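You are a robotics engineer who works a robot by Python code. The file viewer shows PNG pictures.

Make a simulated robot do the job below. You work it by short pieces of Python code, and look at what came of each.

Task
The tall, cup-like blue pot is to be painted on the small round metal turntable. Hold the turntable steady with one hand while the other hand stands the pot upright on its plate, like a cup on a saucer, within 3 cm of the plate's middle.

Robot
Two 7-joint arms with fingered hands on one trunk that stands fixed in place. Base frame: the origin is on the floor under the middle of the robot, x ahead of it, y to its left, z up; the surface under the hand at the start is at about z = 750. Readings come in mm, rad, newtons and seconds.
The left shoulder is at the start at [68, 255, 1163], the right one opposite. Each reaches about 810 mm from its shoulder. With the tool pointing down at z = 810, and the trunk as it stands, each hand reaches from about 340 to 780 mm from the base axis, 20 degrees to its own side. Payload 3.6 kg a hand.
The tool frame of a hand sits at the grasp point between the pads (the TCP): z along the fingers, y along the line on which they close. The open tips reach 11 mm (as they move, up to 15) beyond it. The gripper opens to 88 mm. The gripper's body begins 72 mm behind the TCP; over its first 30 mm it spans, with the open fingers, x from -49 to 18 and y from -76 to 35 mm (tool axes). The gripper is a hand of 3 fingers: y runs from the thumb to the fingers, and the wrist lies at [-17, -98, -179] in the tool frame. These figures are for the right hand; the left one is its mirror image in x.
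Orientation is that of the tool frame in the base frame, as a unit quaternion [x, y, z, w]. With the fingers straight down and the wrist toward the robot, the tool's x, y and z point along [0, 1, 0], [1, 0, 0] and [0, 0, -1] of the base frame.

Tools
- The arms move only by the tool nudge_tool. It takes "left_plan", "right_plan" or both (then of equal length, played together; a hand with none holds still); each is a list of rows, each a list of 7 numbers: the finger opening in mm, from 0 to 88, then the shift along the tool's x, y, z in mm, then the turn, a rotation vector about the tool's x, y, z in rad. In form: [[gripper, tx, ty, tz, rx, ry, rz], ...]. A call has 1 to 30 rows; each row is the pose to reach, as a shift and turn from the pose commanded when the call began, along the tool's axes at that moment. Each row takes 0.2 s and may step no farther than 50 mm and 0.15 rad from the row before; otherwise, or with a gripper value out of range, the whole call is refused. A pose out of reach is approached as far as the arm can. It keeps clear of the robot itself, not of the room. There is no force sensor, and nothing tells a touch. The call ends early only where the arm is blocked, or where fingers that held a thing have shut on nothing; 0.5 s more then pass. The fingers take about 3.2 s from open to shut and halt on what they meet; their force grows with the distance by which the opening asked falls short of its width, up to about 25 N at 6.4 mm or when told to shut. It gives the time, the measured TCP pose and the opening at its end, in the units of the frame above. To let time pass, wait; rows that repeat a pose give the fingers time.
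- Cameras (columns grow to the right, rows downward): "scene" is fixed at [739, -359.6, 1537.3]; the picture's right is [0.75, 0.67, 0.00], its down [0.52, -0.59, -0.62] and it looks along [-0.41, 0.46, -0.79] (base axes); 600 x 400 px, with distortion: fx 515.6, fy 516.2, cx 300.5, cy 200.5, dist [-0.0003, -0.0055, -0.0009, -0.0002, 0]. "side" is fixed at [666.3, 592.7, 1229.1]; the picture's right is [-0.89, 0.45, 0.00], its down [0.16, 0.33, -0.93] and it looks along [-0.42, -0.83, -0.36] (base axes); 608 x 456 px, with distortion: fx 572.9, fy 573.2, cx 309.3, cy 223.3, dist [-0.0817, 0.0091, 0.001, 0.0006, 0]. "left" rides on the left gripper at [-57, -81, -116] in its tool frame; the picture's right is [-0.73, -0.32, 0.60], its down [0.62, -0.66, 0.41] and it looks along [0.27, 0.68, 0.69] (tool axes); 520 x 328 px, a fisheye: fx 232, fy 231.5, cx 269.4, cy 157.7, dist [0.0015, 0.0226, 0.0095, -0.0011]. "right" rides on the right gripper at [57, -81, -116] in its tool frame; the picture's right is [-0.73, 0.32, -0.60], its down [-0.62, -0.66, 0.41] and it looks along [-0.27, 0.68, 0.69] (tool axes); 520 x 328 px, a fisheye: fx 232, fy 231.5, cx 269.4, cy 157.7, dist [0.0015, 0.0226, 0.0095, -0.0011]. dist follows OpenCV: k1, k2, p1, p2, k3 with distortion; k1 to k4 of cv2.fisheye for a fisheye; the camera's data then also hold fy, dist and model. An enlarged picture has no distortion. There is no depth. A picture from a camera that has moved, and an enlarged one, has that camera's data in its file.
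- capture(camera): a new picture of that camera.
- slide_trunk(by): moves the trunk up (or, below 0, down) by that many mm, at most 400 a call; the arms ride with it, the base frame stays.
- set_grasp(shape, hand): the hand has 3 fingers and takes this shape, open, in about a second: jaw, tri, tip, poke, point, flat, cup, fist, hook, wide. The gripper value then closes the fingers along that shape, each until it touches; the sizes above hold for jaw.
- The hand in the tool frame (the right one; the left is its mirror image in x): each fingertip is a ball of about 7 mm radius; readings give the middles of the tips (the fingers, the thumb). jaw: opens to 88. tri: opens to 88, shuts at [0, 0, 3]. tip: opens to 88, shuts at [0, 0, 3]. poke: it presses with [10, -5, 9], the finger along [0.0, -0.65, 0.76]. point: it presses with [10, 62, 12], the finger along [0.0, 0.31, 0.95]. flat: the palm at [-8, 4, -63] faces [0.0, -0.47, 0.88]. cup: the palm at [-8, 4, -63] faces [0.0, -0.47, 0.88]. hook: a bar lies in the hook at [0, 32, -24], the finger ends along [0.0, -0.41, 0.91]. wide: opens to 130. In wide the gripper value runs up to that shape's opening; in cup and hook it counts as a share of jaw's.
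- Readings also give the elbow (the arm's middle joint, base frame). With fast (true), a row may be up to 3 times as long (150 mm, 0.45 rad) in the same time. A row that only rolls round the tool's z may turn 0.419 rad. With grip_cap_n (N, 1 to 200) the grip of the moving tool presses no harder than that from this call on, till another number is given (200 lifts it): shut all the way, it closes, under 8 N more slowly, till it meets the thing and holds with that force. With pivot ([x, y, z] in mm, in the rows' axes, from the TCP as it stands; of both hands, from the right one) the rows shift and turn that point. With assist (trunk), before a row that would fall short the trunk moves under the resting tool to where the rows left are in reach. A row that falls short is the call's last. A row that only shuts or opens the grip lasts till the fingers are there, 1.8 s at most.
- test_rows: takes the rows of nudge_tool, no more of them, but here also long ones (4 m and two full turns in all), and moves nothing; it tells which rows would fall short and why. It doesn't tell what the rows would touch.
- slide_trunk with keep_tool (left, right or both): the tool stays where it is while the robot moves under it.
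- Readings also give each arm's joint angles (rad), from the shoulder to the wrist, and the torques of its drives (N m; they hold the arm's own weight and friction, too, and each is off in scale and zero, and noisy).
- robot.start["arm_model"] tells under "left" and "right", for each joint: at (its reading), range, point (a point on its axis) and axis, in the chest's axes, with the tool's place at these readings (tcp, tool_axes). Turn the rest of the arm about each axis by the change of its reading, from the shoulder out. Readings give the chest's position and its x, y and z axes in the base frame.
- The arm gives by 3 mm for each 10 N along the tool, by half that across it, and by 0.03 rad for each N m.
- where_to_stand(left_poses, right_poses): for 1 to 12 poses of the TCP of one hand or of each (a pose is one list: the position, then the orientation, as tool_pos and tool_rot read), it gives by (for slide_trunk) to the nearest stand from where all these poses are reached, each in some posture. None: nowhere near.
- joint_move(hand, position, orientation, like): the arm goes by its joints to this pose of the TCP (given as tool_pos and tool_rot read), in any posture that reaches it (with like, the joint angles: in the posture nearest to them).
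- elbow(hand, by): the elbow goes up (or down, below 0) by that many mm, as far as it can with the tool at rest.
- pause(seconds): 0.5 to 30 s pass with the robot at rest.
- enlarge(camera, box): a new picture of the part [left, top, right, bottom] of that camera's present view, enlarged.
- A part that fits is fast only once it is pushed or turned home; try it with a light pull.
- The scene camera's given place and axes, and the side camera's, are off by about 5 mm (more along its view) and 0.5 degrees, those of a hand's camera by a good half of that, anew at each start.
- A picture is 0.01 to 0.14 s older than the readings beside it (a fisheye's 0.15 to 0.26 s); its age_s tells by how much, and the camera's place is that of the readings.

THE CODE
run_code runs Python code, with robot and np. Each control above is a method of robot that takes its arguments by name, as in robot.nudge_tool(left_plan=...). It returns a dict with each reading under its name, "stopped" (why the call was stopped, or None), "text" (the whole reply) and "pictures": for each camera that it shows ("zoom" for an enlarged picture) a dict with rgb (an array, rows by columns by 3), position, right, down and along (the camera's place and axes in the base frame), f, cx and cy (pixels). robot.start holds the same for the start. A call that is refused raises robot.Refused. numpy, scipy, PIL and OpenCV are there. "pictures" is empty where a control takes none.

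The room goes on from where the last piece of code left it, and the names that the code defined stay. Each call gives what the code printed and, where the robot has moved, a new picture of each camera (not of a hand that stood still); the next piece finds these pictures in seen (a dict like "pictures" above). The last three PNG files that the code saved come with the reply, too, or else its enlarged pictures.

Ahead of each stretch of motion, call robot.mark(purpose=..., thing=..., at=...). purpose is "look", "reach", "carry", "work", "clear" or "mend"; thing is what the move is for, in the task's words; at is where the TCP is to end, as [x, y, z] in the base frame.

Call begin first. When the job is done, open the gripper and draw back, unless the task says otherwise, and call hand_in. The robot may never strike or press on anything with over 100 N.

Request:
begin()

```text
The code runs in /workdir/runs/start0.
time_s: 0.0
left_tool_pos: [476.6, 184.0, 1117.8]
left_tool_rot: [0.707, 0.707, -0.001, -0.001]
left_width: 87.7
left_shape: jaw
left_fingertips: [[-9.6, 51.3, 3.3], [10.7, 51.4, 3.5], [0.1, -51.3, 1.2]]
left_joint angles: [1.459, 0.651, -0.787, 2.143, 1.042, -2.016, 1.094]
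left_joint torques: [11.14, 0.79, 4.01, 0.49, -0.47, 0.08, 0.04]
left_elbow: [325.6, 428.5, 1123.0]
right_tool_pos: [499.1, -278.2, 1048.5]
right_tool_rot: [0.706, 0.708, 0.0, -0.001]
right_width: 87.8
right_shape: jaw
right_fingertips: [[10.5, 50.6, 3.7], [-10.3, 50.9, 2.8], [0.4, -51.0, 0.7]]
right_joint angles: [0.977, 0.723, -0.375, 2.145, 0.812, -1.939, 0.682]
right_joint torques: [10.18, 3.66, 4.05, 2.3, -0.19, 0.39, 0.17]
right_elbow: [266.2, -451.5, 1024.2]
trunk travel left (down, up): [-307.0, 450.0]
chest position: [52.6, 0.2, 1164.8]
chest axes: [[0.9918, -0.0002, -0.1277], [0.0002, 1.0, 0.0002], [0.1277, -0.0002, 0.9918]]
at 0 s; pictures: scene, right, left, side
```

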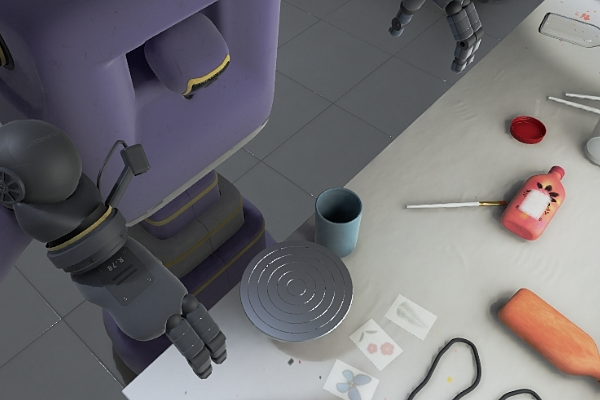

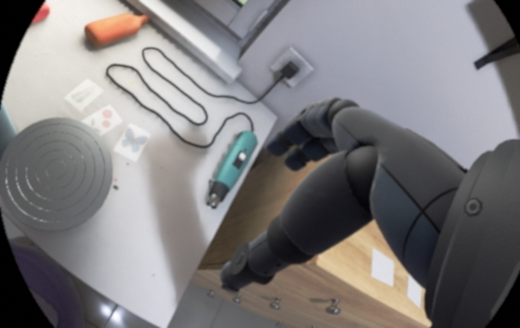

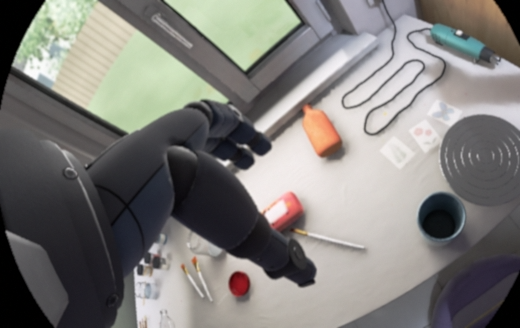

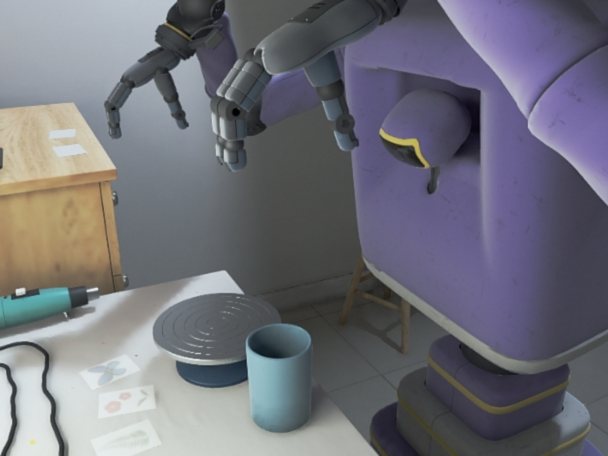

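```python
from PIL import Image
import cv2
S=robot.start
print(S.keys())
for k,p in S['pictures'].items():
    print(k,{a:(b if a!='rgb' else b.shape) for a,b in p.items()})
print(S['arm_model'])
z1=robot.enlarge(camera='scene',box=[220,170,400,370])
z2=robot.enlarge(camera='side',box=[135,270,335,450])
for z in (z1,z2):
    print({a:(b if a!='rgb' else b.shape) for a,b in z['pictures']['zoom'].items()})
```

```text
dict_keys(['stopped', 'text', 'time_s', 'left_tool_pos', 'left_tool_rot', 'left_width', 'left_shape', 'left_fingertips', 'left_joint angles', 'left_joint torques', 'left_elbow', 'right_tool_pos', 'right_tool_rot', 'right_width', 'right_shape', 'right_fingertips', 'right_joint angles', 'right_joint torques', 'right_elbow', 'trunk travel left (down, up)', 'chest position', 'chest axes', 'pictures', 'arm_model'])
scene {'position': array([ 739. , -359.6, 1537.3]), 'right': array([0.7455, 0.6665, 0.    ]), 'down': array([ 0.5237, -0.5858, -0.6186]), 'along': array([-0.4123,  0.4612, -0.7857]), 'f': 515.6, 'cx': 300.5, 'cy': 200.5, 'fy': 516.2, 'dist': array([-0.0003, -0.0055, -0.0009, -0.0002,  0.    ]), 'model': 'radial', 'age_s': 0.055, 'rgb': (400, 600, 3)}
right {'position': array([ 418.6, -220.2, 1165.7]), 'right': array([ 0.3205, -0.7337,  0.5991]), 'down': array([-0.6651, -0.6247, -0.4092]), 'along': array([ 0.6746, -0.2674, -0.6882]), 'f': 232.0, 'cx': 269.4, 'cy': 157.7, 'fy': 231.5, 'dist': array([ 0.0015,  0.0226,  0.0095, -0.0011]), 'model': 'fisheye', 'age_s': 0.216, 'rgb': (328, 520, 3)}
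left {'position': array([ 395.5,  126.7, 1234.2]), 'right': array([-0.3206, -0.7347, -0.5979]), 'down': array([-0.6649,  0.6241, -0.4104]), 'along': array([ 0.6746,  0.2659, -0.6886]), 'f': 232.0, 'cx': 269.4, 'cy': 157.7, 'fy': 231.5, 'dist': array([ 0.0015,  0.0226,  0.0095, -0.0011]), 'model': 'fisheye', 'age_s': 0.193, 'rgb': (328, 520, 3)}
side {'position': array([ 666.3,  592.7, 1229.1]), 'right': array([-0.8943,  0.4475,  0.    ]), 'down': array([ 0.1633,  0.3264, -0.931 ]), 'along': array([-0.4166, -0.8326, -0.365 ]), 'f': 572.9, 'cx': 309.3, 'cy': 223.3, 'fy': 573.2, 'dist': array([-0.0817,  0.0091,  0.001 ,  0.0006,  0.    ]), 'model': 'radial', 'age_s': 0.049, 'rgb': (456, 608, 3)}
{'left': {'at': [1.45944, 0.65048, -0.78697, 2.14292, 1.04266, -2.01603, 1.09345], 'range': [[-1.15192, 2.96706], [-0.40143, 2.56563], [-2.56563, 2.56563], [0.03491, 2.51327], [-2.86234, 2.86234], [-2.00713, 2.00713], [-3.00197, 3.00197]], 'point': [[15.9, 186.8, 0.5], [15.9, 254.8, 0.5], [90.0, 311.5, -7.6], [277.4, 427.3, -7.2], [304.2, 359.4, 56.1], [303.1, 202.4, 173.2], [341.6, 202.4, 134.0]], 'axis': [[0.0, -1.0, 0.0002], [0.1078, 0.0002, 0.9942], [-0.7912, -0.6055, 0.0859], [0.3487, -0.562, -0.7501], [0.0058, 0.8016, -0.5978], [-0.6339, -0.4594, -0.6222], [-0.7005, 0.0, 0.7137]], 'slides': [False, False, False, False, False, False, False], 'tcp': [423.3, 185.7, 8.5], 'tool_axes': [[0.0, 1.0, 0.0], [0.9915, 0.0, 0.13], [0.13, 0.0, -0.9915]]}, 'right': {'at': [0.97791, 0.72222, -0.37437, 2.14431, 0.81105, -1.93819, 0.68225], 'range': [[-1.15192, 2.96706], [-0.40143, 2.56563], [-2.56563, 2.56563], [0.03491, 2.51327], [-2.86234, 2.86234], [-2.00713, 2.00713], [-3.00197, 3.00197]], 'point': [[15.9, -186.4, 0.5], [15.9, -254.4, 0.6], [74.3, -316.3, -38.5], [231.4, -452.7, -110.9],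 [282.5, -410.2, -40.7], [334.4, -294.8, 108.8], [372.9, -294.8, 69.5]], 'axis': [[0.0, -1.0, 0.0002], [-0.5559, -0.0001, -0.8312], [0.6237, -0.6612, -0.417], [-0.3081, -0.6982, 0.6462], [0.2651, 0.5893, 0.7632], [0.4502, -0.7756, 0.4425], [0.7005, -0.0005, -0.7136]], 'slides': [False, False, False, False, False, False, False], 'tcp': [454.7, -278.2, -55.9], 'tool_axes': [[-0.0003, 1.0, -0.001], [0.9915, 0.0005, 0.13], [0.13, -0.001, -0.9915]]}}
{'position': array([ 739. , -359.6, 1537.3]), 'right': array([0.7455, 0.6665, 0.    ]), 'down': array([ 0.5237, -0.5858, -0.6186]), 'along': array([-0.4123,  0.4612, -0.7857]), 'f': 1020.5, 'cx': 281.0, 'cy': 60.2, 'age_s': 0.055, 'rgb': (396, 600, 3)}
{'position': array([ 666.3,  592.7, 1229.1]), 'right': array([-0.8943,  0.4475,  0.    ]), 'down': array([ 0.1633,  0.3264, -0.931 ]), 'along': array([-0.4166, -0.8326, -0.365 ]), 'f': 1412.2, 'cx': 491.3, 'cy': -115.3, 'age_s': 0.049, 'rgb': (454, 608, 3)}
at 0 s; pictures: 002_zoom.png, 003_zoom.png
```

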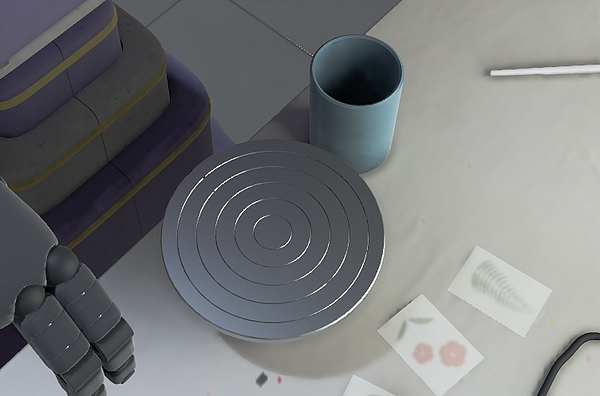

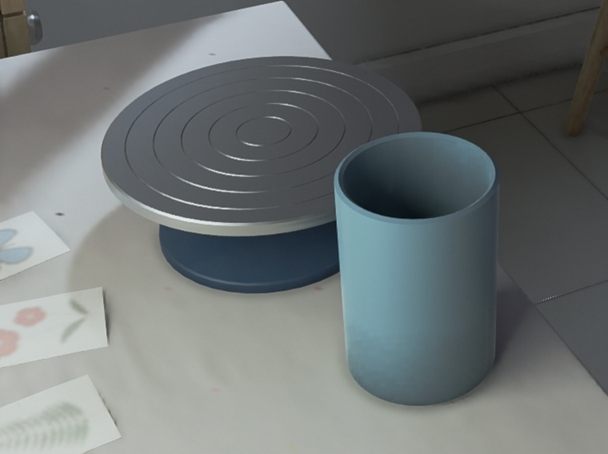

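```python
from scipy.spatial.transform import Rotation as R
from scipy.optimize import least_squares
def ray(p,u,v):
    if 'dist' in p and p.get('model')=='fisheye':
        K=np.array([[p['f'],0,p['cx']],[0,p['fy'],p['cy']],[0,0,1]])
        x,y=cv2.fisheye.undistortPoints(np.array([[[u,v]]],float),K,np.array(p['dist'],float)).ravel()
    elif 'dist' in p:
        K=np.array([[p['f'],0,p['cx']],[0,p['fy'],p['cy']],[0,0,1]])
        x,y=cv2.undistortPoints(np.array([[[u,v]]],float),K,np.array(p['dist'],float)).ravel()
    else:
        x=(u-p['cx'])/p['f'];y=(v-p['cy'])/p.get('fy',p['f'])
    d=x*p['right']+y*p['down']+p['along']
    return np.array(p['position'],float),d/np.linalg.norm(d)
def proj(p,P):
    P=np.atleast_2d(np.array(P,float))-p['position']
    c=np.stack([P@p['right'],P@p['down'],P@p['along']],1)
    K=np.array([[p['f'],0,p['cx']],[0,p.get('fy',p['f']),p['cy']],[0,0,1]])
    if p.get('model')=='fisheye':
        r=np.hypot(c[:,0],c[:,1]);th=np.arctan2(r,c[:,2]);k=p['dist']
        td=th*(1+k[0]*th**2+k[1]*th**4+k[2]*th**6+k[3]*th**8)
        return np.stack([K[0,0]*td*c[:,0]/r+K[0,2],K[1,1]*td*c[:,1]/r+K[1,2]],1)
    D=np.array(p['dist'],float) if 'dist' in p else np.zeros(5)
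    return cv2.projectPoints(c,np.zeros(3),np.zeros(3),K,D)[0].reshape(-1,2)
def tri(*rs):
    A=np.zeros((3,3));b=np.zeros(3)
    for o,d in rs:
        M=np.eye(3)-np.outer(d,d);A+=M;b+=M@o
    X=np.linalg.solve(A,b)
    return X,[np.linalg.norm(np.cross(X-o,d)) for o,d in rs]
def onz(p,u,v,z):
    o,d=ray(p,u,v);return o+d*(z-o[2])/d[2]
A=z1['pictures']['zoom'];B=z2['pictures']['zoom']
print('plate',tri(ray(A,272.5,232),ray(B,264,131)))
print('pot rim',tri(ray(A,358,70),ray(B,416,176)))
P=S['pictures']
print('plate 4',tri(ray(A,272.5,232),ray(B,264,131),ray(P['right'],55,172),ray(P['left'],485,157)))
print('pot 3',tri(ray(A,358,70),ray(B,416,176),ray(P['left'],441,217)))
z3=robot.enlarge(camera='scene',box=[300,178,380,268])
z4=robot.enlarge(camera='side',box=[230,312,330,442])
z5=robot.enlarge(camera='side',box=[145,285,295,395])
```

```text
plate (array([473.46275443, -70.88199203, 816.8738026 ]), [np.float64(1.7965496937588457), np.float64(1.7965496937588417)])
pot rim (array([442.33138332,  71.07995464, 861.90387718]), [np.float64(2.5752468863528057), np.float64(2.5752468863528475)])
plate 4 (array([471.44589262, -71.87220001, 813.86533625]), [np.float64(2.441350056800722), np.float64(3.45518116327559), np.float64(4.11804081667731), np.float64(1.8487679489803093)])
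pot 3 (array([441.56229551,  69.98441614, 861.60188718]), [np.float64(2.4581861863701397), np.float64(3.064581166992065), np.float64(1.651713605595914)])
at 0 s; pictures: 004_zoom.png, 005_zoom.png, 006_zoom.png
```

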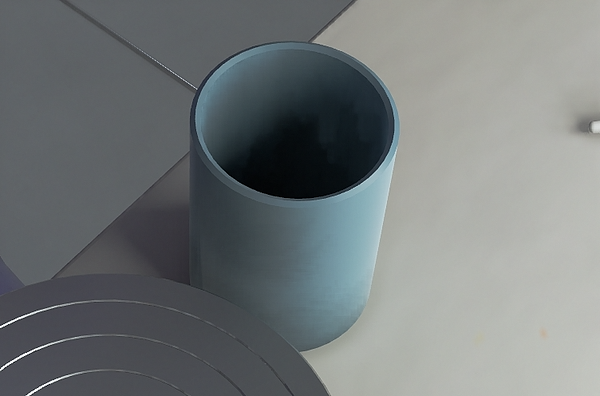

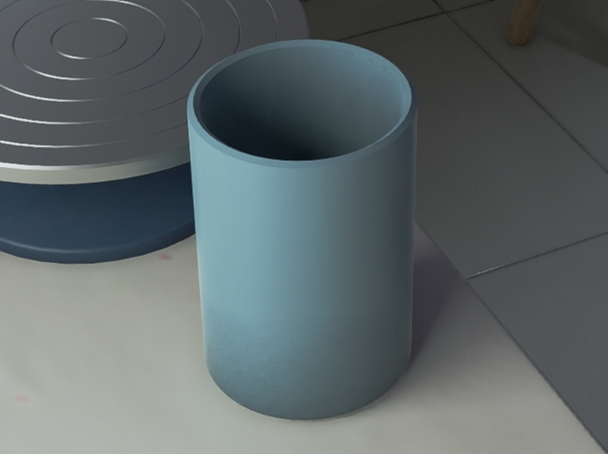

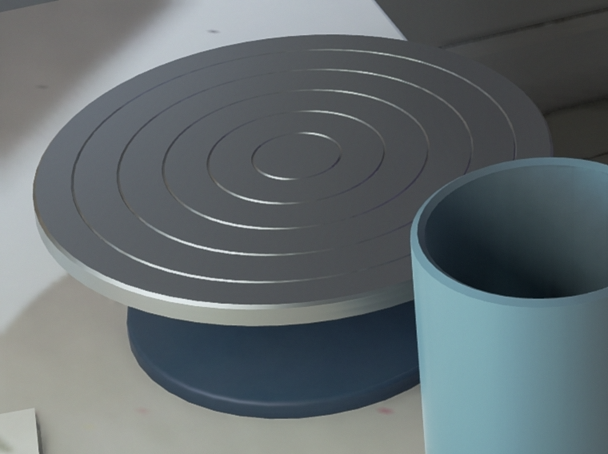

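```python
C=z3['pictures']['zoom'];D=z4['pictures']['zoom'];E=z5['pictures']['zoom']
def fitc(p,pts,z):
    Q=np.array([onz(p,u,v,z)[:2] for u,v in pts])
    r=least_squares(lambda c:np.hypot(*(Q-c[:2]).T)-c[2],[*Q.mean(0),40])
    return r.x.round(1),np.abs(r.fun).max().round(1)
for z in (858,862,866):
    print(z,'rim',fitc(C,[(190,120),(295,41),(400,122),(296,207),(215,70),(375,177)],z),fitc(D,[(187,107),(300,39),(418,100),(302,167),(220,148)],z))
for z in (746,750,754):
    print(z,'pot bottom',fitc(D,[(207,365),(235,403),(310,420),(375,402),(411,358)],z), fitc(C,[(305,351),(340,337),(364,308)],z))
    print(z,'tt base',fitc(E,[(128,335),(160,385),(220,411),(290,418),(360,408),(415,385)],z))
for z in (812,816,820):
    print(z,'plate',fitc(A,[(161,232),(272,138),(384,235),(274,338),(200,311),(352,302),(198,166)],z),fitc(E,[(33,195),(300,34),(150,56),(480,64),(552,140),(250,304),(100,275),(400,281)],z))
# plate edge thickness
print(proj(E,[[473+90*.3,-71+90*.95,z] for z in (816,812,808,804)]))
# table points
print('corner',tri(ray(P['scene'],122,391),ray(P['side'],225,270)))
print('paper',tri(ray(A,377,330),ray(B,101,288)), tri(ray(A,421,294),ray(B,107,346)),tri(ray(A,448,289),ray(B,87,375)),tri(ray(A,477,246),ray(B,121,437)))
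for uv in [(122,391),(240,283),(345,187),(480,60),(540,3)]: print(onz(P['scene'],*uv,750))
for nm,uv in dict(brush_end=(406,206),brush2=(505,203),bottle=(515,230),cap=(528,130),cord=(410,397),orange=(505,310)).items(): print(nm,onz(P['scene'],*uv,755))
print('tool',onz(P['side'],98,293,765),onz(P['side'],0,312,765))
```

```text
858 rim (array([437.4,  73.6,  39.4]), np.float64(0.7)) (array([442. ,  66.5,  38.9]), np.float64(0.5))
862 rim (array([439.2,  71. ,  39.1]), np.float64(0.7)) (array([444.5,  72.2,  38.5]), np.float64(0.5))
866 rim (array([441. ,  68.5,  38.9]), np.float64(0.7)) (array([446.9,  77.9,  38.1]), np.float64(0.4))
746 pot bottom (array([438.3,  57.8,  37.6]), np.float64(0.3)) (array([437.7,  76.9,  34.9]), np.float64(0.0))
746 tt base (array([471.7, -83.3,  62.7]), np.float64(0.4))
750 pot bottom (array([440.2,  62.2,  37.3]), np.float64(0.3)) (array([439.3,  74.7,  34.8]), np.float64(0.0))
750 tt base (array([473.3, -77.7,  62.2]), np.float64(0.4))
754 pot bottom (array([442.1,  66.6,  37. ]), np.float64(0.3)) (array([440.8,  72.5,  34.6]), np.float64(0.0))
754 tt base (array([474.9, -72.1,  61.7]), np.float64(0.4))
812 plate (array([468.8, -67.7,  88.3]), np.float64(1.9)) (array([474.4, -80.6,  89. ]), np.float64(4.5))
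816 plate (array([470.3, -69.3,  87.8]), np.float64(1.9)) (array([476.2, -74.1,  88.2]), np.float64(4.5))
820 plate (array([471.8, -70.9,  87.3]), np.float64(1.9)) (array([478.1, -67.7,  87.3]), np.float64(4.4))
[[306.49506681 306.85922723]
 [307.24010282 317.83284646]
 [307.98205033 328.7609754 ]
 [308.72092853 339.64389634]]
corner (array([ 371.90015115, -349.08317276,  753.3470248 ]), [np.float64(1.4280143699764767), np.float64(1.4280143699764085)])
paper (array([572.65284503, -55.7349795 , 755.41424019]), [np.float64(1.418002143479562), np.float64(1.4180021434794945)]) (array([580.20054307,  -7.1558667 , 755.91491153]), [np.float64(1.2932263718568398), np.float64(1.293226371856782)]) (array([594.02375643,  10.94540168, 756.80011256]), [np.float64(0.982014230015278), np.float64(0.9820142300150325)]) (array([588.84123176,  59.67929865, 756.64523252]), [np.float64(0.8324180428434109), np.float64(0.8324180428434829)])
[ 368.75149814 -348.9357015   750.        ]
[ 368.71463047 -102.11646161  750.        ]
[368.99760945 186.77450939 750.        ]
[362.60518367 727.49397957 750.        ]
[ 357.48771508 1066.84998639  750.        ]
brush_end [488.07906704 224.25974175 755.        ]
brush2 [626.05921576 357.20177745 755.        ]
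bottle [670.45496514 312.07913083 755.        ]
cap [566.44755626 572.15496586 755.        ]
cord [697.54365465 -68.90207971 755.        ]
orange [734.68239496 153.31304957 755.        ]
tool [ 605.93206785 -336.11644505  765.        ] [ 761.77721519 -338.89290257  765.        ]
at 0 s; pictures: none, as the robot has not moved
```

```python
z6=robot.enlarge(camera='side',box=[85,10,235,150])
z7=robot.enlarge(camera='side',box=[195,0,395,185])
z8=robot.enlarge(camera='scene',box=[370,0,500,85])
```

```text
at 0 s; pictures: 007_zoom.png, 008_zoom.png, 009_zoom.png
```

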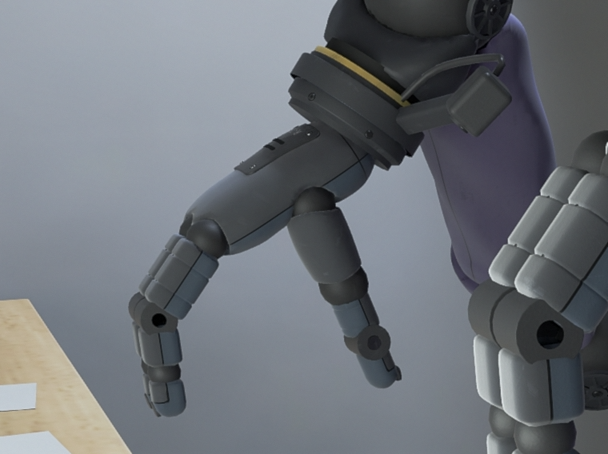

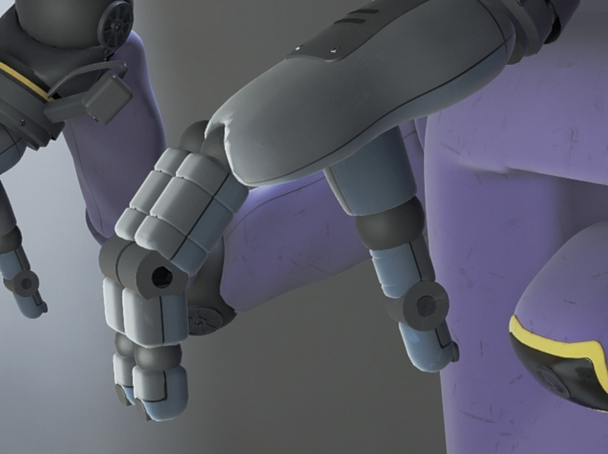

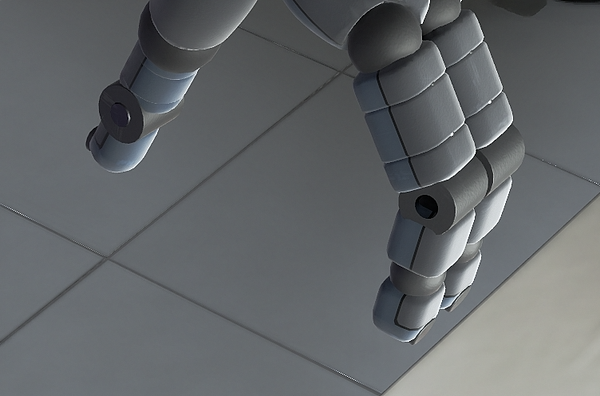

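```python
z9=robot.enlarge(camera='left',box=[370,90,520,255])
z10=robot.enlarge(camera='right',box=[0,70,160,240])
z11=robot.enlarge(camera='scene',box=[110,280,260,400])
for z in (z9,z10):
    print({a:(b if a!='rgb' else b.shape) for a,b in z['pictures']['zoom'].items()})
```

```text
{'position': array([ 395.5,  126.7, 1234.2]), 'right': array([-0.3206, -0.7347, -0.5979]), 'down': array([-0.6649,  0.6241, -0.4104]), 'along': array([ 0.6746,  0.2659, -0.6886]), 'f': 375.5, 'cx': -174.1, 'cy': 214.8, 'age_s': 0.193, 'rgb': (520, 520, 3)}
{'position': array([ 418.6, -220.2, 1165.7]), 'right': array([ 0.3205, -0.7337,  0.5991]), 'down': array([-0.6651, -0.6247, -0.4092]), 'along': array([ 0.6746, -0.2674, -0.6882]), 'f': 121.2, 'cx': 259.8, 'cy': 259.8, 'age_s': 0.216, 'rgb': (520, 520, 3)}
at 0 s; pictures: 010_zoom.png, 011_zoom.png, 012_zoom.png
```

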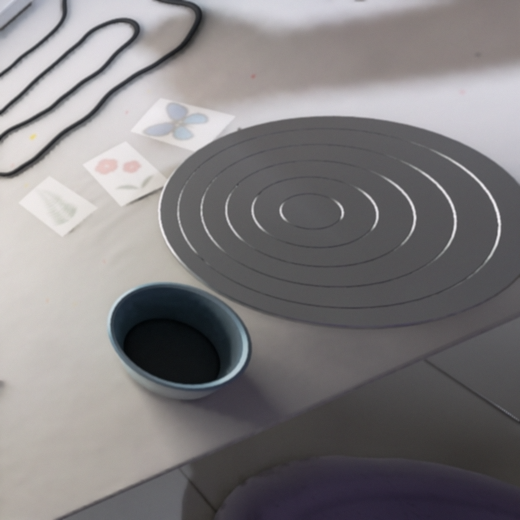

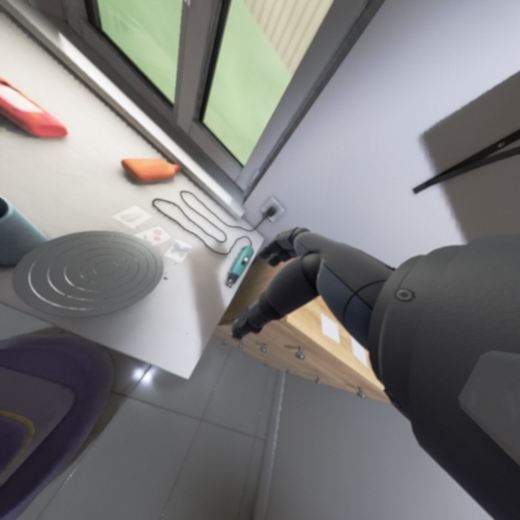

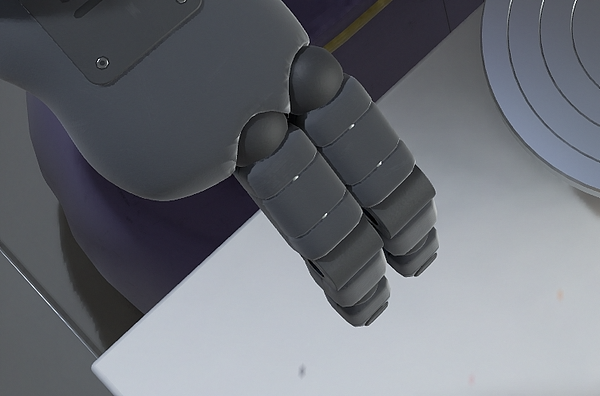

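```python
Z=lambda z:z['pictures']['zoom']
def pose(r,h): return np.array(r[h+'_tool_pos'],float),R.from_quat(r[h+'_tool_rot'])
def tips(r,h):
    p,q=pose(r,h);return p+q.apply(np.array(r[h+'_fingertips'],float))
TL=tips(S,'left');TR=tips(S,'right')
print('z6',proj(Z(z6),TR));print('z7',proj(Z(z7),TL));print('z8',proj(Z(z8),TL));print('z11',proj(Z(z11),TR))
print('L',proj(P['left'],TL),'R',proj(P['right'],TR))
def ontool(p,r,h,u,v,x):
    o,d=ray(p,u,v);t,q=pose(r,h);o=q.inv().apply(o-t);d=q.inv().apply(d)
    return (o+d*(x-o[0])/d[0]).round(0)
for nm,uv,x in [('idx tip',(171,402),10),('dip',(165,372),10),('pip',(158,319),19),('mcp',(207,238),10),('thumb tip',(381,372),0),('th ip',(374,342),9),('th mcp',(344,285),0),('th base',(314,208),0),('palm',(265,240),10),('th in1',(334,315),0),('th in2',(308,275),0),('th in3',(288,230),0),('f in1',(218,265),15),('f in2',(188,312),15),('flange',(291,80),-17),('flange2',(415,150),-17)]:
    print(nm,ontool(Z(z6),S,'right',*uv,x))
```

```text
z6 [[176.37667    408.33397255]
 [168.05509173 397.90891977]
 [385.39422389 377.45299459]]
z7 [[144.0813389  385.46065915]
 [165.21720352 401.00276581]
 [432.8542143  351.49296084]]
z8 [[388.85607191 347.16915204]
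 [426.81689528 314.01444576]
 [109.70151295 179.89450846]]
z11 [[413.56893046 245.46023051]
 [361.52186711 296.53524532]
 [171.73471314  59.43947371]]
L [[262.07286214 146.33052804]
 [244.28937858 162.0815787 ]
 [302.98877696 274.02769099]] R [[274.78660137 147.54102546]
 [294.00716174 162.9357011 ]
 [235.412251   274.54542605]]
idx tip [10. 53.  1.]
dip [ 10.  54. -13.]
pip [ 19.  55. -39.]
mcp [ 10.  28. -72.]
thumb tip [  0. -49.  -2.]
th ip [  9. -45. -19.]
th mcp [  0. -35. -45.]
th base [  0. -24. -82.]
palm [ 10.   2. -70.]
th in1 [  0. -29. -32.]
th in2 [  0. -18. -51.]
th in3 [  0. -11. -73.]
f in1 [ 15.  25. -61.]
f in2 [ 15.  41. -41.]
flange [ -17.  -23. -138.]
flange2 [ -17.  -79. -105.]
at 0 s; pictures: none, as the robot has not moved
```

```python
def corr(p,c):
    q=dict(p);M=np.stack([p['right'],p['down'],p['along']],1)
    q['position']=p['position']+M@c[:3]
    M2=M@R.from_rotvec(c[3:]).as_matrix()
    q['right'],q['down'],q['along']=M2.T
    return q
cams=['scene','side','left','right']
F=Z(z9);G=Z(z10)
known=[('side',Z(z6),(171,402),TR[0],1.2),('side',Z(z6),(381,372),TR[2],1.2),('side',Z(z7),(165,402),TL[1],1.2),('side',Z(z7),(431,352),TL[2],1.2),
('scene',Z(z8),(400,318),TL[0],1.5),('scene',Z(z8),(115,148),TL[2],1.5),('scene',Z(z11),(411,254),TR[0],1.5),('scene',Z(z11),(360,304),TR[1],1.5)]
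obs={'plate':[('scene',A,(272.5,232)),('side',E,(296.5,155.5)),('left',F,(311,211)),('right',G,(95,272))],
'rim':[('scene',C,(295,123)),('side',D,(302,101)),('left',F,(177,335))],
'corner':[('scene',Z(z11),(91,367)),('side',B,(283,1)),('right',G,(187.5,378.5))],
'p1':[('scene',A,(377,330)),('side',B,(101,288))],
'p2':[('scene',A,(421,294)),('side',B,(107,346)),('left',F,(122,207))],
'p3':[('scene',A,(448,289)),('side',B,(87,375)),('left',F,(97,208))],
'p4':[('scene',A,(477,246)),('side',B,(121,437)),('left',F,(63,236))],
'p5':[('scene',A,(552,290)),('left',F,(19,203))],
'p6':[('scene',A,(524,336)),('left',F,(50,176))],
'p7':[('scene',A,(485,358)),('left',F,(82,164))],
'spot':[('scene',A,(261.5,380)),('side',B,(60,214)),('left',F,(240,129)),('right',G,(166,278))],
}
names=list(obs)
def ba(verbose=True):
    names=list(obs)
    X0=np.concatenate([np.zeros(24)]+[tri(*[ray(p,*uv) for c,p,uv in obs[n]])[0] for n in names])
    def res(X):
        c={k:X[6*i:6*i+6] for i,k in enumerate(cams)};out=[]
        for k in cams:
            s=1 if k in('scene','side') else .55
            out+=list(c[k]/(s*np.array([4,4,8,.006,.006,.006])))
        for k,p,uv,W,s in known:
            o,d=ray(corr(p,c[k]),*uv);out+=list(np.cross(W-o,d)/s)
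        zs=[]
        for i,n in enumerate(names):
            W=X[24+3*i:27+3*i]
            for k,p,uv in obs[n]:
                o,d=ray(corr(p,c[k]),*uv);out+=list(np.cross(W-o,d)/(1.5 if p['f']<200 else .8))
            if n[0]=='p' and n[1].isdigit() or n in('spot','corner'): zs.append(W[2])
        out+=list((np.array(zs)-np.mean(zs))/.5)
        return np.array(out)
    r=least_squares(res,X0,x_scale='jac')
    sd=np.sqrt(np.diag(np.linalg.inv(r.jac.T@r.jac)))
    CC={k:r.x[6*i:6*i+6] for i,k in enumerate(cams)}
    if verbose:
        print(r.cost)
        for k in cams:print(k,CC[k].round(4))
        for i,n in enumerate(names):print(n,r.x[24+3*i:27+3*i].round(1),sd[24+3*i:27+3*i].round(1))
    return CC,{n:r.x[24+3*i:27+3*i] for i,n in enumerate(names)}
CC,W=ba()
cs=lambda p:corr(p,CC['scene']);cd=lambda p:corr(p,CC['side'])
zt=W['p2'][2]
print('rim',fitc(cs(C),[(190,120),(295,41),(400,122),(296,207),(215,70),(375,177)],W['rim'][2]),fitc(cd(D),[(187,107),(300,39),(418,100),(302,167),(220,148)],W['rim'][2]))
for z in (zt,zt+2,zt+4):
    print(z,'pot bottom',fitc(cd(D),[(207,365),(235,403),(310,420),(375,402),(411,358)],z))
    print(z,'tt base',fitc(cd(E),[(128,335),(160,385),(220,411),(290,418),(360,408),(415,385)],z))
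z=W['plate'][2]
print('plate',fitc(cs(A),[(161,232),(272,138),(384,235),(274,335),(198,166)],z),fitc(cd(E),[(33,195),(300,34),(552,140),(250,304),(100,275)],z))
print(proj(cd(E),[[W['plate'][0]+88*.3,W['plate'][1]+88*.954,z-d] for d in (0,4,8,12)]))
```

```text
1103.1190431922096
scene [ 6.34150e+00  7.31890e+00  2.30683e+01  4.30000e-03 -1.05000e-02
 -8.00000e-03]
side [ 6.13100e-01  7.55300e-01  3.14399e+01  8.00000e-03 -3.60000e-03
 -6.60000e-03]
left [-5.16780e+00 -4.14710e+00 -1.00305e+01  6.40000e-03  6.60000e-03
  1.44000e-02]
right [ 5.4063e+00 -9.1836e+00  2.6469e+00  4.9000e-03  6.8000e-03  7.8000e-03]
plate [469.7 -73.4 823.7] [1.  1.1 1.5]
rim [438.4  63.3 865.2] [1.  1.1 1.5]
corner [ 377.6 -342.   765.2] [1.5 1.8 1.7]
p1 [566.7 -58.3 765.5] [1.2 1.3 1.7]
p2 [572.6 -11.9 765.3] [1.1 1.2 1.7]
p3 [586.3   5.4 765.7] [1.1 1.2 1.7]
p4 [581.3  52.5 765.7] [1.2 1.2 1.7]
p5 [650.   59.6 765.7] [1.3 1.3 1.8]
p6 [654.8  11.4 765.8] [1.3 1.2 1.8]
p7 [642.4 -22.7 765.6] [1.3 1.2 1.8]
spot [ 555.2 -143.5  765.6] [1.1 1.2 1.7]
rim (array([440.1,  63.3,  37.8]), np.float64(0.7)) (array([437.8,  59.3,  37.6]), np.float64(0.4))
765.3119730668684 pot bottom (array([437.2,  59.1,  35.5]), np.float64(0.4))
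765.3119730668684 tt base (array([469.7, -73.8,  58.8]), np.float64(0.3))
767.3119730668684 pot bottom (array([438.1,  61.3,  35.3]), np.float64(0.4))
767.3119730668684 tt base (array([470.5, -71. ,  58.5]), np.float64(0.3))
769.3119730668684 pot bottom (array([439.1,  63.6,  35.1]), np.float64(0.4))
769.3119730668684 tt base (array([471.3, -68.2,  58.2]), np.float64(0.3))
plate (array([472.9, -72.5,  84.5]), np.float64(1.0)) (array([469.2, -76.3,  84.9]), np.float64(0.6))
[[298.68036064 313.91205156]
 [299.39418749 325.42868293]
 [300.10498539 336.89644644]
 [300.8127736  348.31565246]]
at 0 s; pictures: none, as the robot has not moved
```

```python
for n in obs:
    X,e=tri(*[ray(p,*uv) for c,p,uv in obs[n]])
    print(n,X.round(1),np.round(e,1),[onz(p,*uv,752).round(0)[:2].tolist() for c,p,uv in obs[n]])
for k,p,uv,Wk,s in known:
    o,d=ray(p,*uv);print(k,((Wk-o)-d*((Wk-o)@d)).round(1))
im=np.hstack([cv2.resize(F['rgb'][80:260,0:280],None,fx=3,fy=3,interpolation=cv2.INTER_CUBIC),cv2.resize(G['rgb'][210:390,0:220],None,fx=3,fy=3,interpolation=cv2.INTER_CUBIC)])
Image.fromarray(im).save('a.png')
```

```text
plate [468.9 -70.4 815.5] [ 2.1  6.3  3.4 11.4] [[447.0, -45.0], [446.0, -174.0], [484.0, -102.0], [465.0, -41.0]]
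rim [440.9  68.6 860.7] [2.6 3.1 2.4] [[391.0, 141.0], [379.0, -83.0], [452.0, 49.0]]
corner [ 371.3 -348.4  752.1] [1.8 2.1 2. ] [[370.0, -350.0], [373.0, -349.0], [371.0, -346.0]]
p1 [572.7 -55.7 755.4] [1.4 1.4] [[570.0, -54.0], [573.0, -60.0]]
p2 [579.   -8.2 754.9] [1.5 2.3 2.4] [[578.0, -5.0], [581.0, -12.0], [578.0, -10.0]]
p3 [593.    9.6 755.9] [1.6 1.8 2.4] [[592.0, 13.0], [594.0, 5.0], [593.0, 7.0]]
p4 [588.   57.6 755.9] [2.2 1.7 2.9] [[587.0, 62.0], [589.0, 55.0], [588.0, 55.0]]
p5 [655.6  64.8 757.2] [3.1 3.1] [[657.0, 70.0], [656.0, 62.0]]
p6 [660.5  15.8 757.4] [3.1 3.1] [[662.0, 21.0], [661.0, 13.0]]
p7 [648.1 -18.8 756.1] [2.2 2.2] [[649.0, -15.0], [648.0, -21.0]]
spot [ 554.4 -144.7  750.5] [25.6 24.9 24.  23.5] [[529.0, -147.0], [580.0, -139.0], [577.0, -137.0], [530.0, -150.0]]
side [-1.9  0.9 -3. ]
side [-1.7  1.  -2.7]
side [-0.1 -0.   0.3]
side [-0.6  0.3  0.2]
scene [ 1.1 -4.8 -6.7]
scene [ 2.5 -4.4 -7.7]
scene [-1.1  2.1  0.8]
scene [-1.1  1.7  0.6]
at 0 s; pictures: a.png
```

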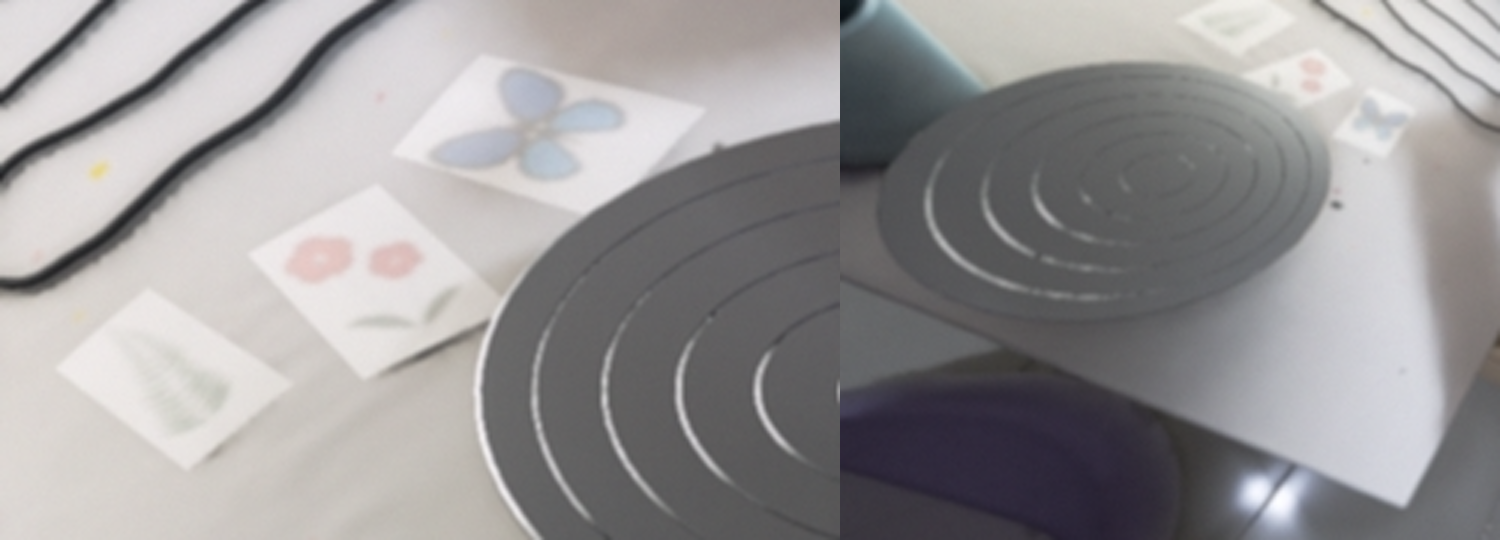

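```python
g=lambda u,v:((u-840+.5)/3-.5,(v+.5)/3-.5+210)
obs['spot']=[('scene',A,(261.5,380)),('right',G,g(1337,205))]
obs['p8']=[('side',B,(60,214)),('left',F,(239.5,129))]
obs['plate'][3]=('right',G,g(1158,177))
obs['corner'][2]=('right',G,g(1406,508))
obs['p4'].append(('right',G,g(1177,21)));obs['p3'].append(('right',G,g(1232,56)));obs['p6'].append(('right',G,g(1296,19)))
CC,W=ba()
def report():
    zt=W['p2'][2]
    print('rim',fitc(cs(C),[(190,120),(295,41),(400,122),(296,207),(215,70),(375,177)],W['rim'][2]),fitc(cd(D),[(187,107),(300,39),(418,100),(302,167),(220,148)],W['rim'][2]))
    for z in (zt,zt+2,zt+4):
        print(z,'pot bottom',fitc(cd(D),[(207,365),(235,403),(310,420),(375,402),(411,358)],z))
        print(z,'tt base',fitc(cd(E),[(128,335),(160,385),(220,411),(290,418),(360,408),(415,385)],z))
    z=W['plate'][2]
    print('plate',fitc(cs(A),[(161,232),(272,138),(384,235),(274,335),(198,166)],z),fitc(cd(E),[(33,195),(300,34),(552,140),(250,304),(100,275)],z))
    print(proj(cd(E),[[W['plate'][0]+88*.3,W['plate'][1]+88*.954,z-d] for d in (0,4,8,12)]))
report()
```

```text
11.640101385687775
scene [-5.42300e-01  1.29400e-01  1.32876e+01 -5.50000e-03  3.00000e-04
  5.40000e-03]
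side [-7.0230e-01 -1.0340e-01  1.1989e+00 -4.0000e-04  3.6000e-03 -5.2000e-03]
left [-1.0363e+00  3.7970e-01 -4.0750e-01 -1.9000e-03 -2.0000e-04  4.0000e-04]
right [-7.839e-01 -2.411e-01  7.677e-01 -1.000e-03 -1.000e-04  1.200e-03]
plate [471.8 -71.8 813.8] [1.  1.1 1.6]
rim [440.   67.6 857.1] [1.  1.1 1.5]
corner [ 370.2 -347.1  751.8] [1.5 1.8 1.8]
p1 [570.1 -57.5 752. ] [1.2 1.3 1.8]
p2 [577.6  -9.1 752. ] [1.1 1.2 1.8]
p3 [591.4   8.7 752.2] [1.2 1.2 1.8]
p4 [586.7  56.4 752.1] [1.2 1.2 1.8]
p5 [655.4  63.9 752.1] [1.3 1.3 1.8]
p6 [660.2  15.  752.2] [1.3 1.2 1.8]
p7 [647.6 -19.8 752.1] [1.3 1.2 1.8]
spot [ 528.3 -148.6  752.1] [1.3 1.3 1.8]
p8 [ 576.9 -135.7  752.1] [1.2 1.6 1.8]
rim (array([440. ,  68.4,  38.6]), np.float64(0.7)) (array([439.4,  66.5,  39. ]), np.float64(0.4))
751.9756127396718 pot bottom (array([438.4,  65.7,  37.1]), np.float64(0.4))
751.9756127396718 tt base (array([471.8, -72.3,  61.4]), np.float64(0.3))
753.9756127396718 pot bottom (array([439.4,  67.9,  37. ]), np.float64(0.4))
753.9756127396718 tt base (array([472.6, -69.5,  61.1]), np.float64(0.3))
755.9756127396718 pot bottom (array([440.3,  70.1,  36.8]), np.float64(0.4))
755.9756127396718 tt base (array([473.4, -66.7,  60.9]), np.float64(0.3))
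plate (array([470.8, -70.7,  86.5]), np.float64(1.1)) (array([471.7, -72.9,  87.6]), np.float64(0.6))
[[300.68085387 305.90130287]
 [301.35647125 316.8427605 ]
 [302.02929273 327.73893938]
 [302.69933565 338.59011999]]
at 0 s; pictures: none, as the robot has not moved
```

```python
AM=S['arm_model']
def fk(h,q,st=S,full=False):
    m=AM[h];T=np.eye(4);pts=[]
    for i in range(7):
        p=np.array(m['point'][i]);pts.append(T[:3,:3]@p+T[:3,3])
        a=np.array(m['axis'][i]);a/=np.linalg.norm(a)
        Ri=R.from_rotvec(a*(q[i]-m['at'][i])).as_matrix();Ti=np.eye(4);Ti[:3,:3]=Ri;Ti[:3,3]=p-Ri@p;T=T@Ti
    Cx=np.array(st['chest axes']).T;cp=np.array(st['chest position'])
    pos=cp+Cx@(T[:3,:3]@np.array(m['tcp'])+T[:3,3]);rot=R.from_matrix(Cx@T[:3,:3]@np.array(m['tool_axes']).T)
    return (pos,rot,cp+np.array(pts)@Cx.T) if full else (pos,rot)
for h in('left','right'):
    p,q=fk(h,S[h+'_joint angles']);print(p,q.as_quat())
def ik(h,p,q,q0,st=S):
    rg=np.array(AM[h]['range']);q0=np.clip(q0,rg[:,0]+1e-3,rg[:,1]-1e-3)
    def f(x):
        a,b=fk(h,x,st);return np.r_[a-p,200*(b*q.inv()).as_rotvec(),3*(x-q0),1.0*((x-rg.mean(1))/(np.diff(rg).ravel()/2))**3]
    r=least_squares(f,q0,bounds=rg.T);return r.x,np.linalg.norm(r.fun[:6])
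def zdir(az,tilt):
    a,t=np.radians([az,tilt]);return np.array([np.cos(a)*np.cos(t),np.sin(a)*np.cos(t),-np.sin(t)])
def Rpinch(az,tilt):
    z=zdir(az,tilt);y=zdir(az,tilt+90);return R.from_matrix(np.stack([np.cross(y,z),y,z],1))
def Rside(az,tilt):
    z=zdir(az,tilt);y=zdir(az+90,0);return R.from_matrix(np.stack([np.cross(y,z),y,z],1))
PC=np.array([471.8,-71.8,813.5]);POT=np.array([439.8,67.5,857.])
def follow(h,p0,q0,p1,rv,j,n=14):
    worst=0
    for s in np.linspace(0,1,n+1)[1:]:
        j,e=ik(h,p0+(p1-p0)*s,q0*R.from_rotvec(rv*s),j);worst=max(worst,e)
    return j,worst
p0,q0=pose(S,'right')
for az in (30,50,70,90):
    q1=Rpinch(az,10);p1=PC-zdir(az,0)*75-[0,0,4]
    rv=(q0.inv()*q1).as_rotvec();an=np.linalg.norm(rv)
    for r_ in (rv,rv*(an-2*np.pi)/an):
        j,e=follow('right',p0,q0,p1,r_,np.array(S['right_joint angles']))
        pts=fk('right',j,full=True)[2]
        print(az,r_.round(2),j.round(2),round(e,1),'elbow',pts[3].round(),'wrist',pts[5].round())
    print(robot.where_to_stand(right_poses=[list(p1)+list(q1.as_quat())])['text'])
p0,q0=pose(S,'left')
for az in (-90,-70,-50):
  for tl in (25,40):
    q1=Rside(az,tl);p1=POT-[0,0,35]
    rv=(q0.inv()*q1).as_rotvec()
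    j,e=follow('left',p0,q0,p1,rv,np.array(S['left_joint angles']))
    pts=fk('left',j,full=True)[2]
    j2,e2=follow('left',p1,q1,PC+[0,0,71],rv*0,j,5)
    print(az,tl,j.round(2),round(e,1),'elbow',pts[3].round(),'wrist',pts[5].round(),j2.round(2),round(e2,1))
```

```text
[ 473.6613201   186.03855235 1119.07663414] [0.70673884 0.70747347 0.00088226 0.00084969]
[ 495.90540334 -278.16640331 1050.65378998] [ 7.06744628e-01  7.07468008e-01 -6.15804046e-04  8.18070547e-04]
30 [0.46 1.74 2.07] [-0.24 -0.09 -0.25  2.27  0.09 -1.23  2.76] 0.0 elbow [ -16. -218.  864.] wrist [ 261. -174.  937.]
30 [-0.6  -2.24 -2.67] [ 1.13  0.77 -1.9   2.27  0.   -1.12 -1.72] 0.0 elbow [ 269. -450. 1024.] wrist [ 261. -174.  937.]
by: 0.0
50 [0.71 1.53 1.82] [-0.07  0.18 -0.16  2.18  0.57 -1.33  2.55] 0.0 elbow [  38. -304.  855.] wrist [ 309. -241.  937.]
50 [-1.08 -2.34 -2.79] [ 1.24  0.95 -1.93  2.18  0.23 -0.61 -2.15] 0.0 elbow [ 247. -493. 1065.] wrist [ 308. -240.  937.]
by: 0.0
70 [0.91 1.31 1.56] [ 0.16  0.42 -0.22  1.96  0.99 -1.36  2.31] 0.0 elbow [ 107. -375.  877.] wrist [ 376. -286.  937.]
70 [-1.66 -2.38 -2.83] [ 1.76  0.79 -2.49  1.96 -0.29 -0.06 -1.59] 0.1 elbow [ 302. -463. 1154.] wrist [ 376. -286.  937.]
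by: 0.0
90 [1.08 1.08 1.29] [ 0.45  0.52 -0.39  1.65  1.29 -1.45  1.98] 0.0 elbow [ 182. -398.  909.] wrist [ 455. -306.  937.]
90 [-2.31 -2.32 -2.77] [ 0.83  0.84 -1.08  1.65 -1.45  0.98 -1.12] 0.0 elbow [ 225. -470.  999.] wrist [ 455. -306.  937.]
by: 0.0
-90 25 [ 0.39  0.74 -0.9   1.92  0.59 -0.26  1.36] 0.0 elbow [149. 448. 930.] wrist [342. 237. 883.] [ 0.51  0.28 -0.87  1.85  0.37 -0.64  1.43] 0.0
-90 40 [ 0.48  0.74 -0.96  2.04  0.39 -0.6   1.48] 0.0 elbow [170. 448. 938.] wrist [342. 215. 924.] [ 0.68  0.3  -1.01  1.91  0.29 -0.94  1.52] 0.0
-70 25 [ 0.15  0.57 -0.76  2.05 -0.26 -0.53  2.03] 0.0 elbow [ 95. 407. 891.] wrist [290. 193. 883.] [ 0.38  0.16 -0.9   1.93 -0.28 -0.85  1.89] 0.0
-70 40 [ 0.43  0.67 -1.04  2.14 -0.16 -0.92  2.03] 0.0 elbow [162. 429. 920.] wrist [297. 173. 924.] [ 0.64  0.2  -1.09  1.95 -0.14 -1.22  1.91] 0.0
-50 25 [ 0.28  0.54 -1.07  2.06 -0.73 -1.03  2.56] 0.0 elbow [126. 393. 888.] wrist [256. 134. 883.] [ 0.43  0.07 -1.09  1.87 -0.69 -1.21  2.3 ] 0.0
-50 40 [ 0.53  0.55 -1.25  2.13 -0.42 -1.36  2.38] 0.0 elbow [188. 395. 910.] wrist [270. 118. 924.] [ 0.65  0.06 -1.2   1.88 -0.41 -1.55  2.19] 0.0
at 0 s; pictures: scene, side
```

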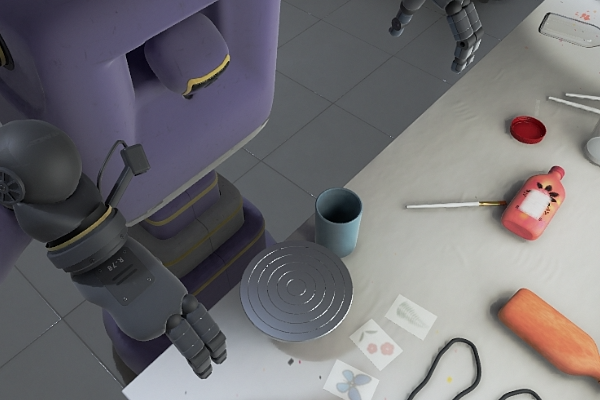

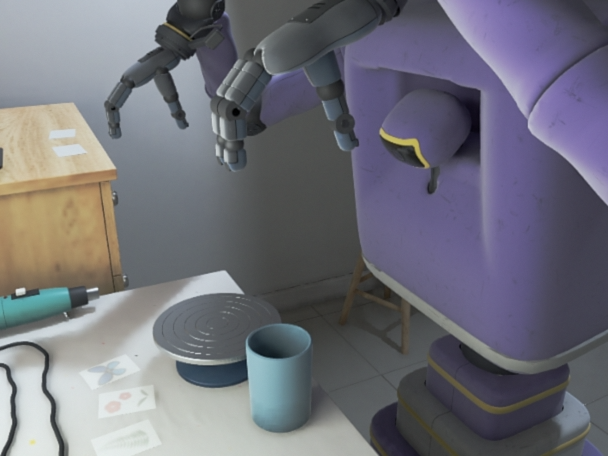

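```python
cmd={h:pose(S,h) for h in('left','right')}
def ease(n,a=.25):
    t=np.linspace(0,1,2001);v=np.minimum(1,np.minimum(t,1-t)/a);s=np.cumsum(v);s/=s[-1]
    return np.interp(np.linspace(0,1,n+1)[1:],t,s)
def bez(cp,s):
    from math import comb
    cp=np.array(cp,float);n=len(cp)-1;t=np.linspace(0,1,400)
    Pp=sum(comb(n,i)*(t**i*(1-t)**(n-i))[:,None]*cp[i] for i in range(n+1))
    L=np.r_[0,np.cumsum(np.linalg.norm(np.diff(Pp,axis=0),axis=1))];L/=max(L[-1],1e-9)
    return np.stack([np.interp(s,L,Pp[:,k]) for k in range(3)],1)
def rows(h,Ps,Qs,Gs):
    p0,q0=cmd[h]
    return [[float(g),*map(float,q0.inv().apply(p-p0)),*map(float,(q0.inv()*q).as_rotvec())] for p,q,g in zip(Ps,Qs,Gs)]
def slerp(q0,q1,s):
    rv=(q0.inv()*q1).as_rotvec();return [q0*R.from_rotvec(rv*x) for x in s]
def go(h,Ps,Qs,Gs,**kw):
    r=robot.nudge_tool(**{h+'_plan':rows(h,Ps,Qs,Gs)},**kw)
    cmd[h]=(np.array(Ps[-1],float),Qs[-1]) if not r['stopped'] else pose(r,h)
    print(r['text']);p,q=pose(r,h);print('err',(p-Ps[-1]).round(1),(q*Qs[-1].inv()).as_rotvec().round(3))
    return r
AZ=80;qR=Rpinch(AZ,10);uR=zdir(AZ,0)
pinch=PC-uR*75-[0,0,3.5]
preR=pinch-uR*42+[0,0,3]
p0,q0=cmd['right'];s=ease(22,.2)
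PsR=bez([p0,[470,-275,930],preR-uR*70+[0,0,12],preR],s);QsR=slerp(q0,qR,np.r_[ease(19,.2),1,1,1]);GsR=88+(40-88)*np.minimum(1,s/.8)
t=robot.test_rows(right_plan=rows('right',PsR,QsR,GsR));print(t['text'])
j=np.array(S['right_joint angles'])
box=np.array([[x,y,z] for x in(-47,21) for y,z in((-60,-110),(40,-80),(55,-38),(34,11),(-34,11))]+[[57,-81,-116]])
for p,q in zip(PsR,QsR):
    j,e=ik('right',p,q,j);pts=fk('right',j,full=True)[2];Bx=p+q.apply(box)
    print(p.round(),j.round(2),pts[3].round(),pts[5].round(),Bx[:,2].min().round())
```

```text
every row is in reach
right fingertips at the last pose, as now bent (base frame): [[460.0, -195.0, 763.0], [440.0, -192.0, 763.0], [453.0, -178.0, 864.0]]
[ 499. -278. 1047.] [ 0.98  0.74 -0.4   2.13  0.83 -1.91  0.71] [ 266. -457. 1028.] [ 402. -296. 1226.] 1035.0
[ 497. -278. 1042.] [ 0.98  0.76 -0.42  2.12  0.86 -1.9   0.77] [ 263. -461. 1030.] [ 405. -298. 1223.] 1027.0
[ 495. -278. 1033.] [ 0.97  0.77 -0.42  2.1   0.89 -1.9   0.85] [ 260. -464. 1030.] [ 410. -302. 1217.] 1015.0
[ 492. -277. 1021.] [ 0.95  0.79 -0.42  2.08  0.93 -1.89  0.95] [ 255. -466. 1027.] [ 416. -307. 1208.] 998.0
[ 488. -276. 1006.] [ 0.91  0.8  -0.42  2.06  0.98 -1.87  1.06] [ 248. -470. 1023.] [ 421. -315. 1195.] 978.0
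[ 485. -275.  991.] [ 0.87  0.81 -0.41  2.04  1.02 -1.85  1.17] [ 240. -473. 1018.] [ 426. -322. 1181.] 958.0
[ 481. -274.  976.] [ 0.83  0.83 -0.41  2.02  1.07 -1.82  1.27] [ 231. -476. 1013.] [ 430. -331. 1165.] 939.0
[ 477. -272.  960.] [ 0.78  0.84 -0.4   2.    1.11 -1.78  1.37] [ 221. -479. 1008.] [ 432. -339. 1148.] 920.0
[ 473. -270.  945.] [ 0.73  0.85 -0.38  1.98  1.16 -1.74  1.46] [ 212. -482. 1002.] [ 434. -348. 1130.] 902.0
[ 469. -267.  930.] [ 0.67  0.86 -0.37  1.96  1.2  -1.7   1.55] [ 201. -484.  996.] [ 435. -356. 1111.] 885.0
[ 466. -264.  916.] [ 0.61  0.86 -0.35  1.94  1.24 -1.65  1.63] [ 191. -485.  990.] [ 434. -364. 1091.] 869.0
[ 462. -260.  901.] [ 0.55  0.86 -0.34  1.92  1.28 -1.6   1.71] [ 180. -485.  983.] [ 432. -371. 1070.] 854.0
[ 459. -256.  886.] [ 0.49  0.85 -0.32  1.9   1.32 -1.54  1.79] [ 170. -483.  975.] [ 429. -376. 1049.] 840.0
[ 456. -250.  872.] [ 0.43  0.84 -0.3   1.88  1.35 -1.49  1.86] [ 159. -481.  967.] [ 424. -380. 1026.] 827.0
[ 453. -243.  858.] [ 0.37  0.82 -0.28  1.86  1.38 -1.44  1.93] [ 149. -477.  958.] [ 419. -382. 1004.] 812.0
[ 451. -235.  845.] [ 0.32  0.79 -0.27  1.85  1.4  -1.39  1.99] [ 140. -471.  949.] [ 413. -381.  983.] 797.0
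[ 449. -225.  833.] [ 0.29  0.76 -0.28  1.83  1.4  -1.35  2.04] [ 134. -465.  940.] [ 408. -376.  965.] 785.0
[ 449. -213.  823.] [ 0.27  0.74 -0.29  1.83  1.39 -1.31  2.08] [ 131. -457.  933.] [ 406. -366.  952.] 776.0
[ 449. -202.  817.] [ 0.28  0.71 -0.31  1.82  1.37 -1.29  2.1 ] [ 133. -451.  928.] [ 405. -356.  945.] 770.0
[ 450. -194.  815.] [ 0.29  0.7  -0.33  1.82  1.35 -1.29  2.11] [ 135. -447.  926.] [ 406. -348.  942.] 767.0
[ 451. -189.  813.] [ 0.29  0.69 -0.35  1.82  1.34 -1.28  2.12] [ 137. -445.  924.] [ 407. -343.  941.] 766.0
[ 451. -187.  813.] [ 0.3   0.69 -0.35  1.82  1.34 -1.28  2.13] [ 138. -445.  924.] [ 407. -341.  940.] 765.0
at 0 s; pictures: scene, side
```

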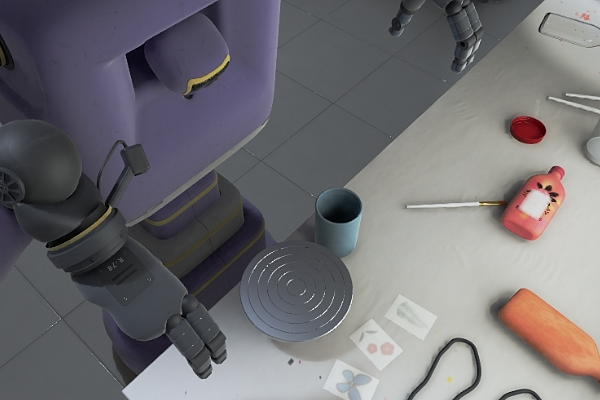

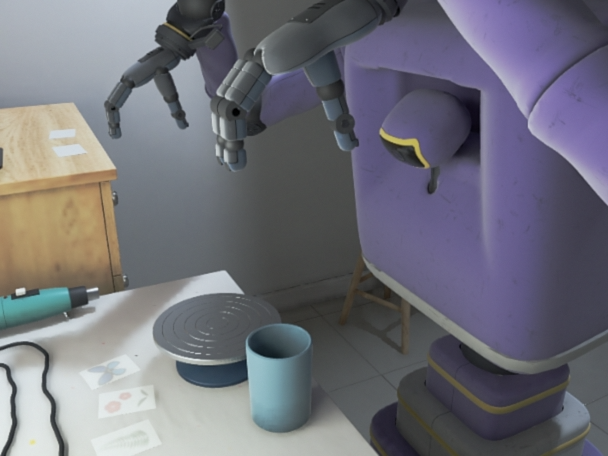

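```python
dk=tri(ray(P['side'],116,170),ray(P['right'],313,260));print('desk corner',dk, tri(ray(P['side'],69,150),ray(P['right'],382,268)))
assert dk[0][1]<-600 or dk[0][2]<820
robot.mark(purpose='reach',thing='small round metal turntable',at=[float(v) for v in pinch])
r=go('right',PsR,QsR,GsR)
y1=robot.enlarge(camera='side',box=[150,215,330,390])
y2=robot.enlarge(camera='scene',box=[170,230,370,380])
```

```text
desk corner (array([ 538.60126038, -422.75684502,  951.03719691]), [np.float64(1.1524553714802954), np.float64(1.1524553714802526)]) (array([ 601.50514701, -610.06126158,  951.97966103]), [np.float64(2.424181355265854), np.float64(2.4241813552659317)])
Traceback (most recent call last):
  File "code12", line 3, in <module>
    assert dk[0][1]<-600 or dk[0][2]<820
           ^^^^^^^^^^^^^^^^^^^^^^^^^^^^^
AssertionError
at 0 s; pictures: none, as the robot has not moved
```

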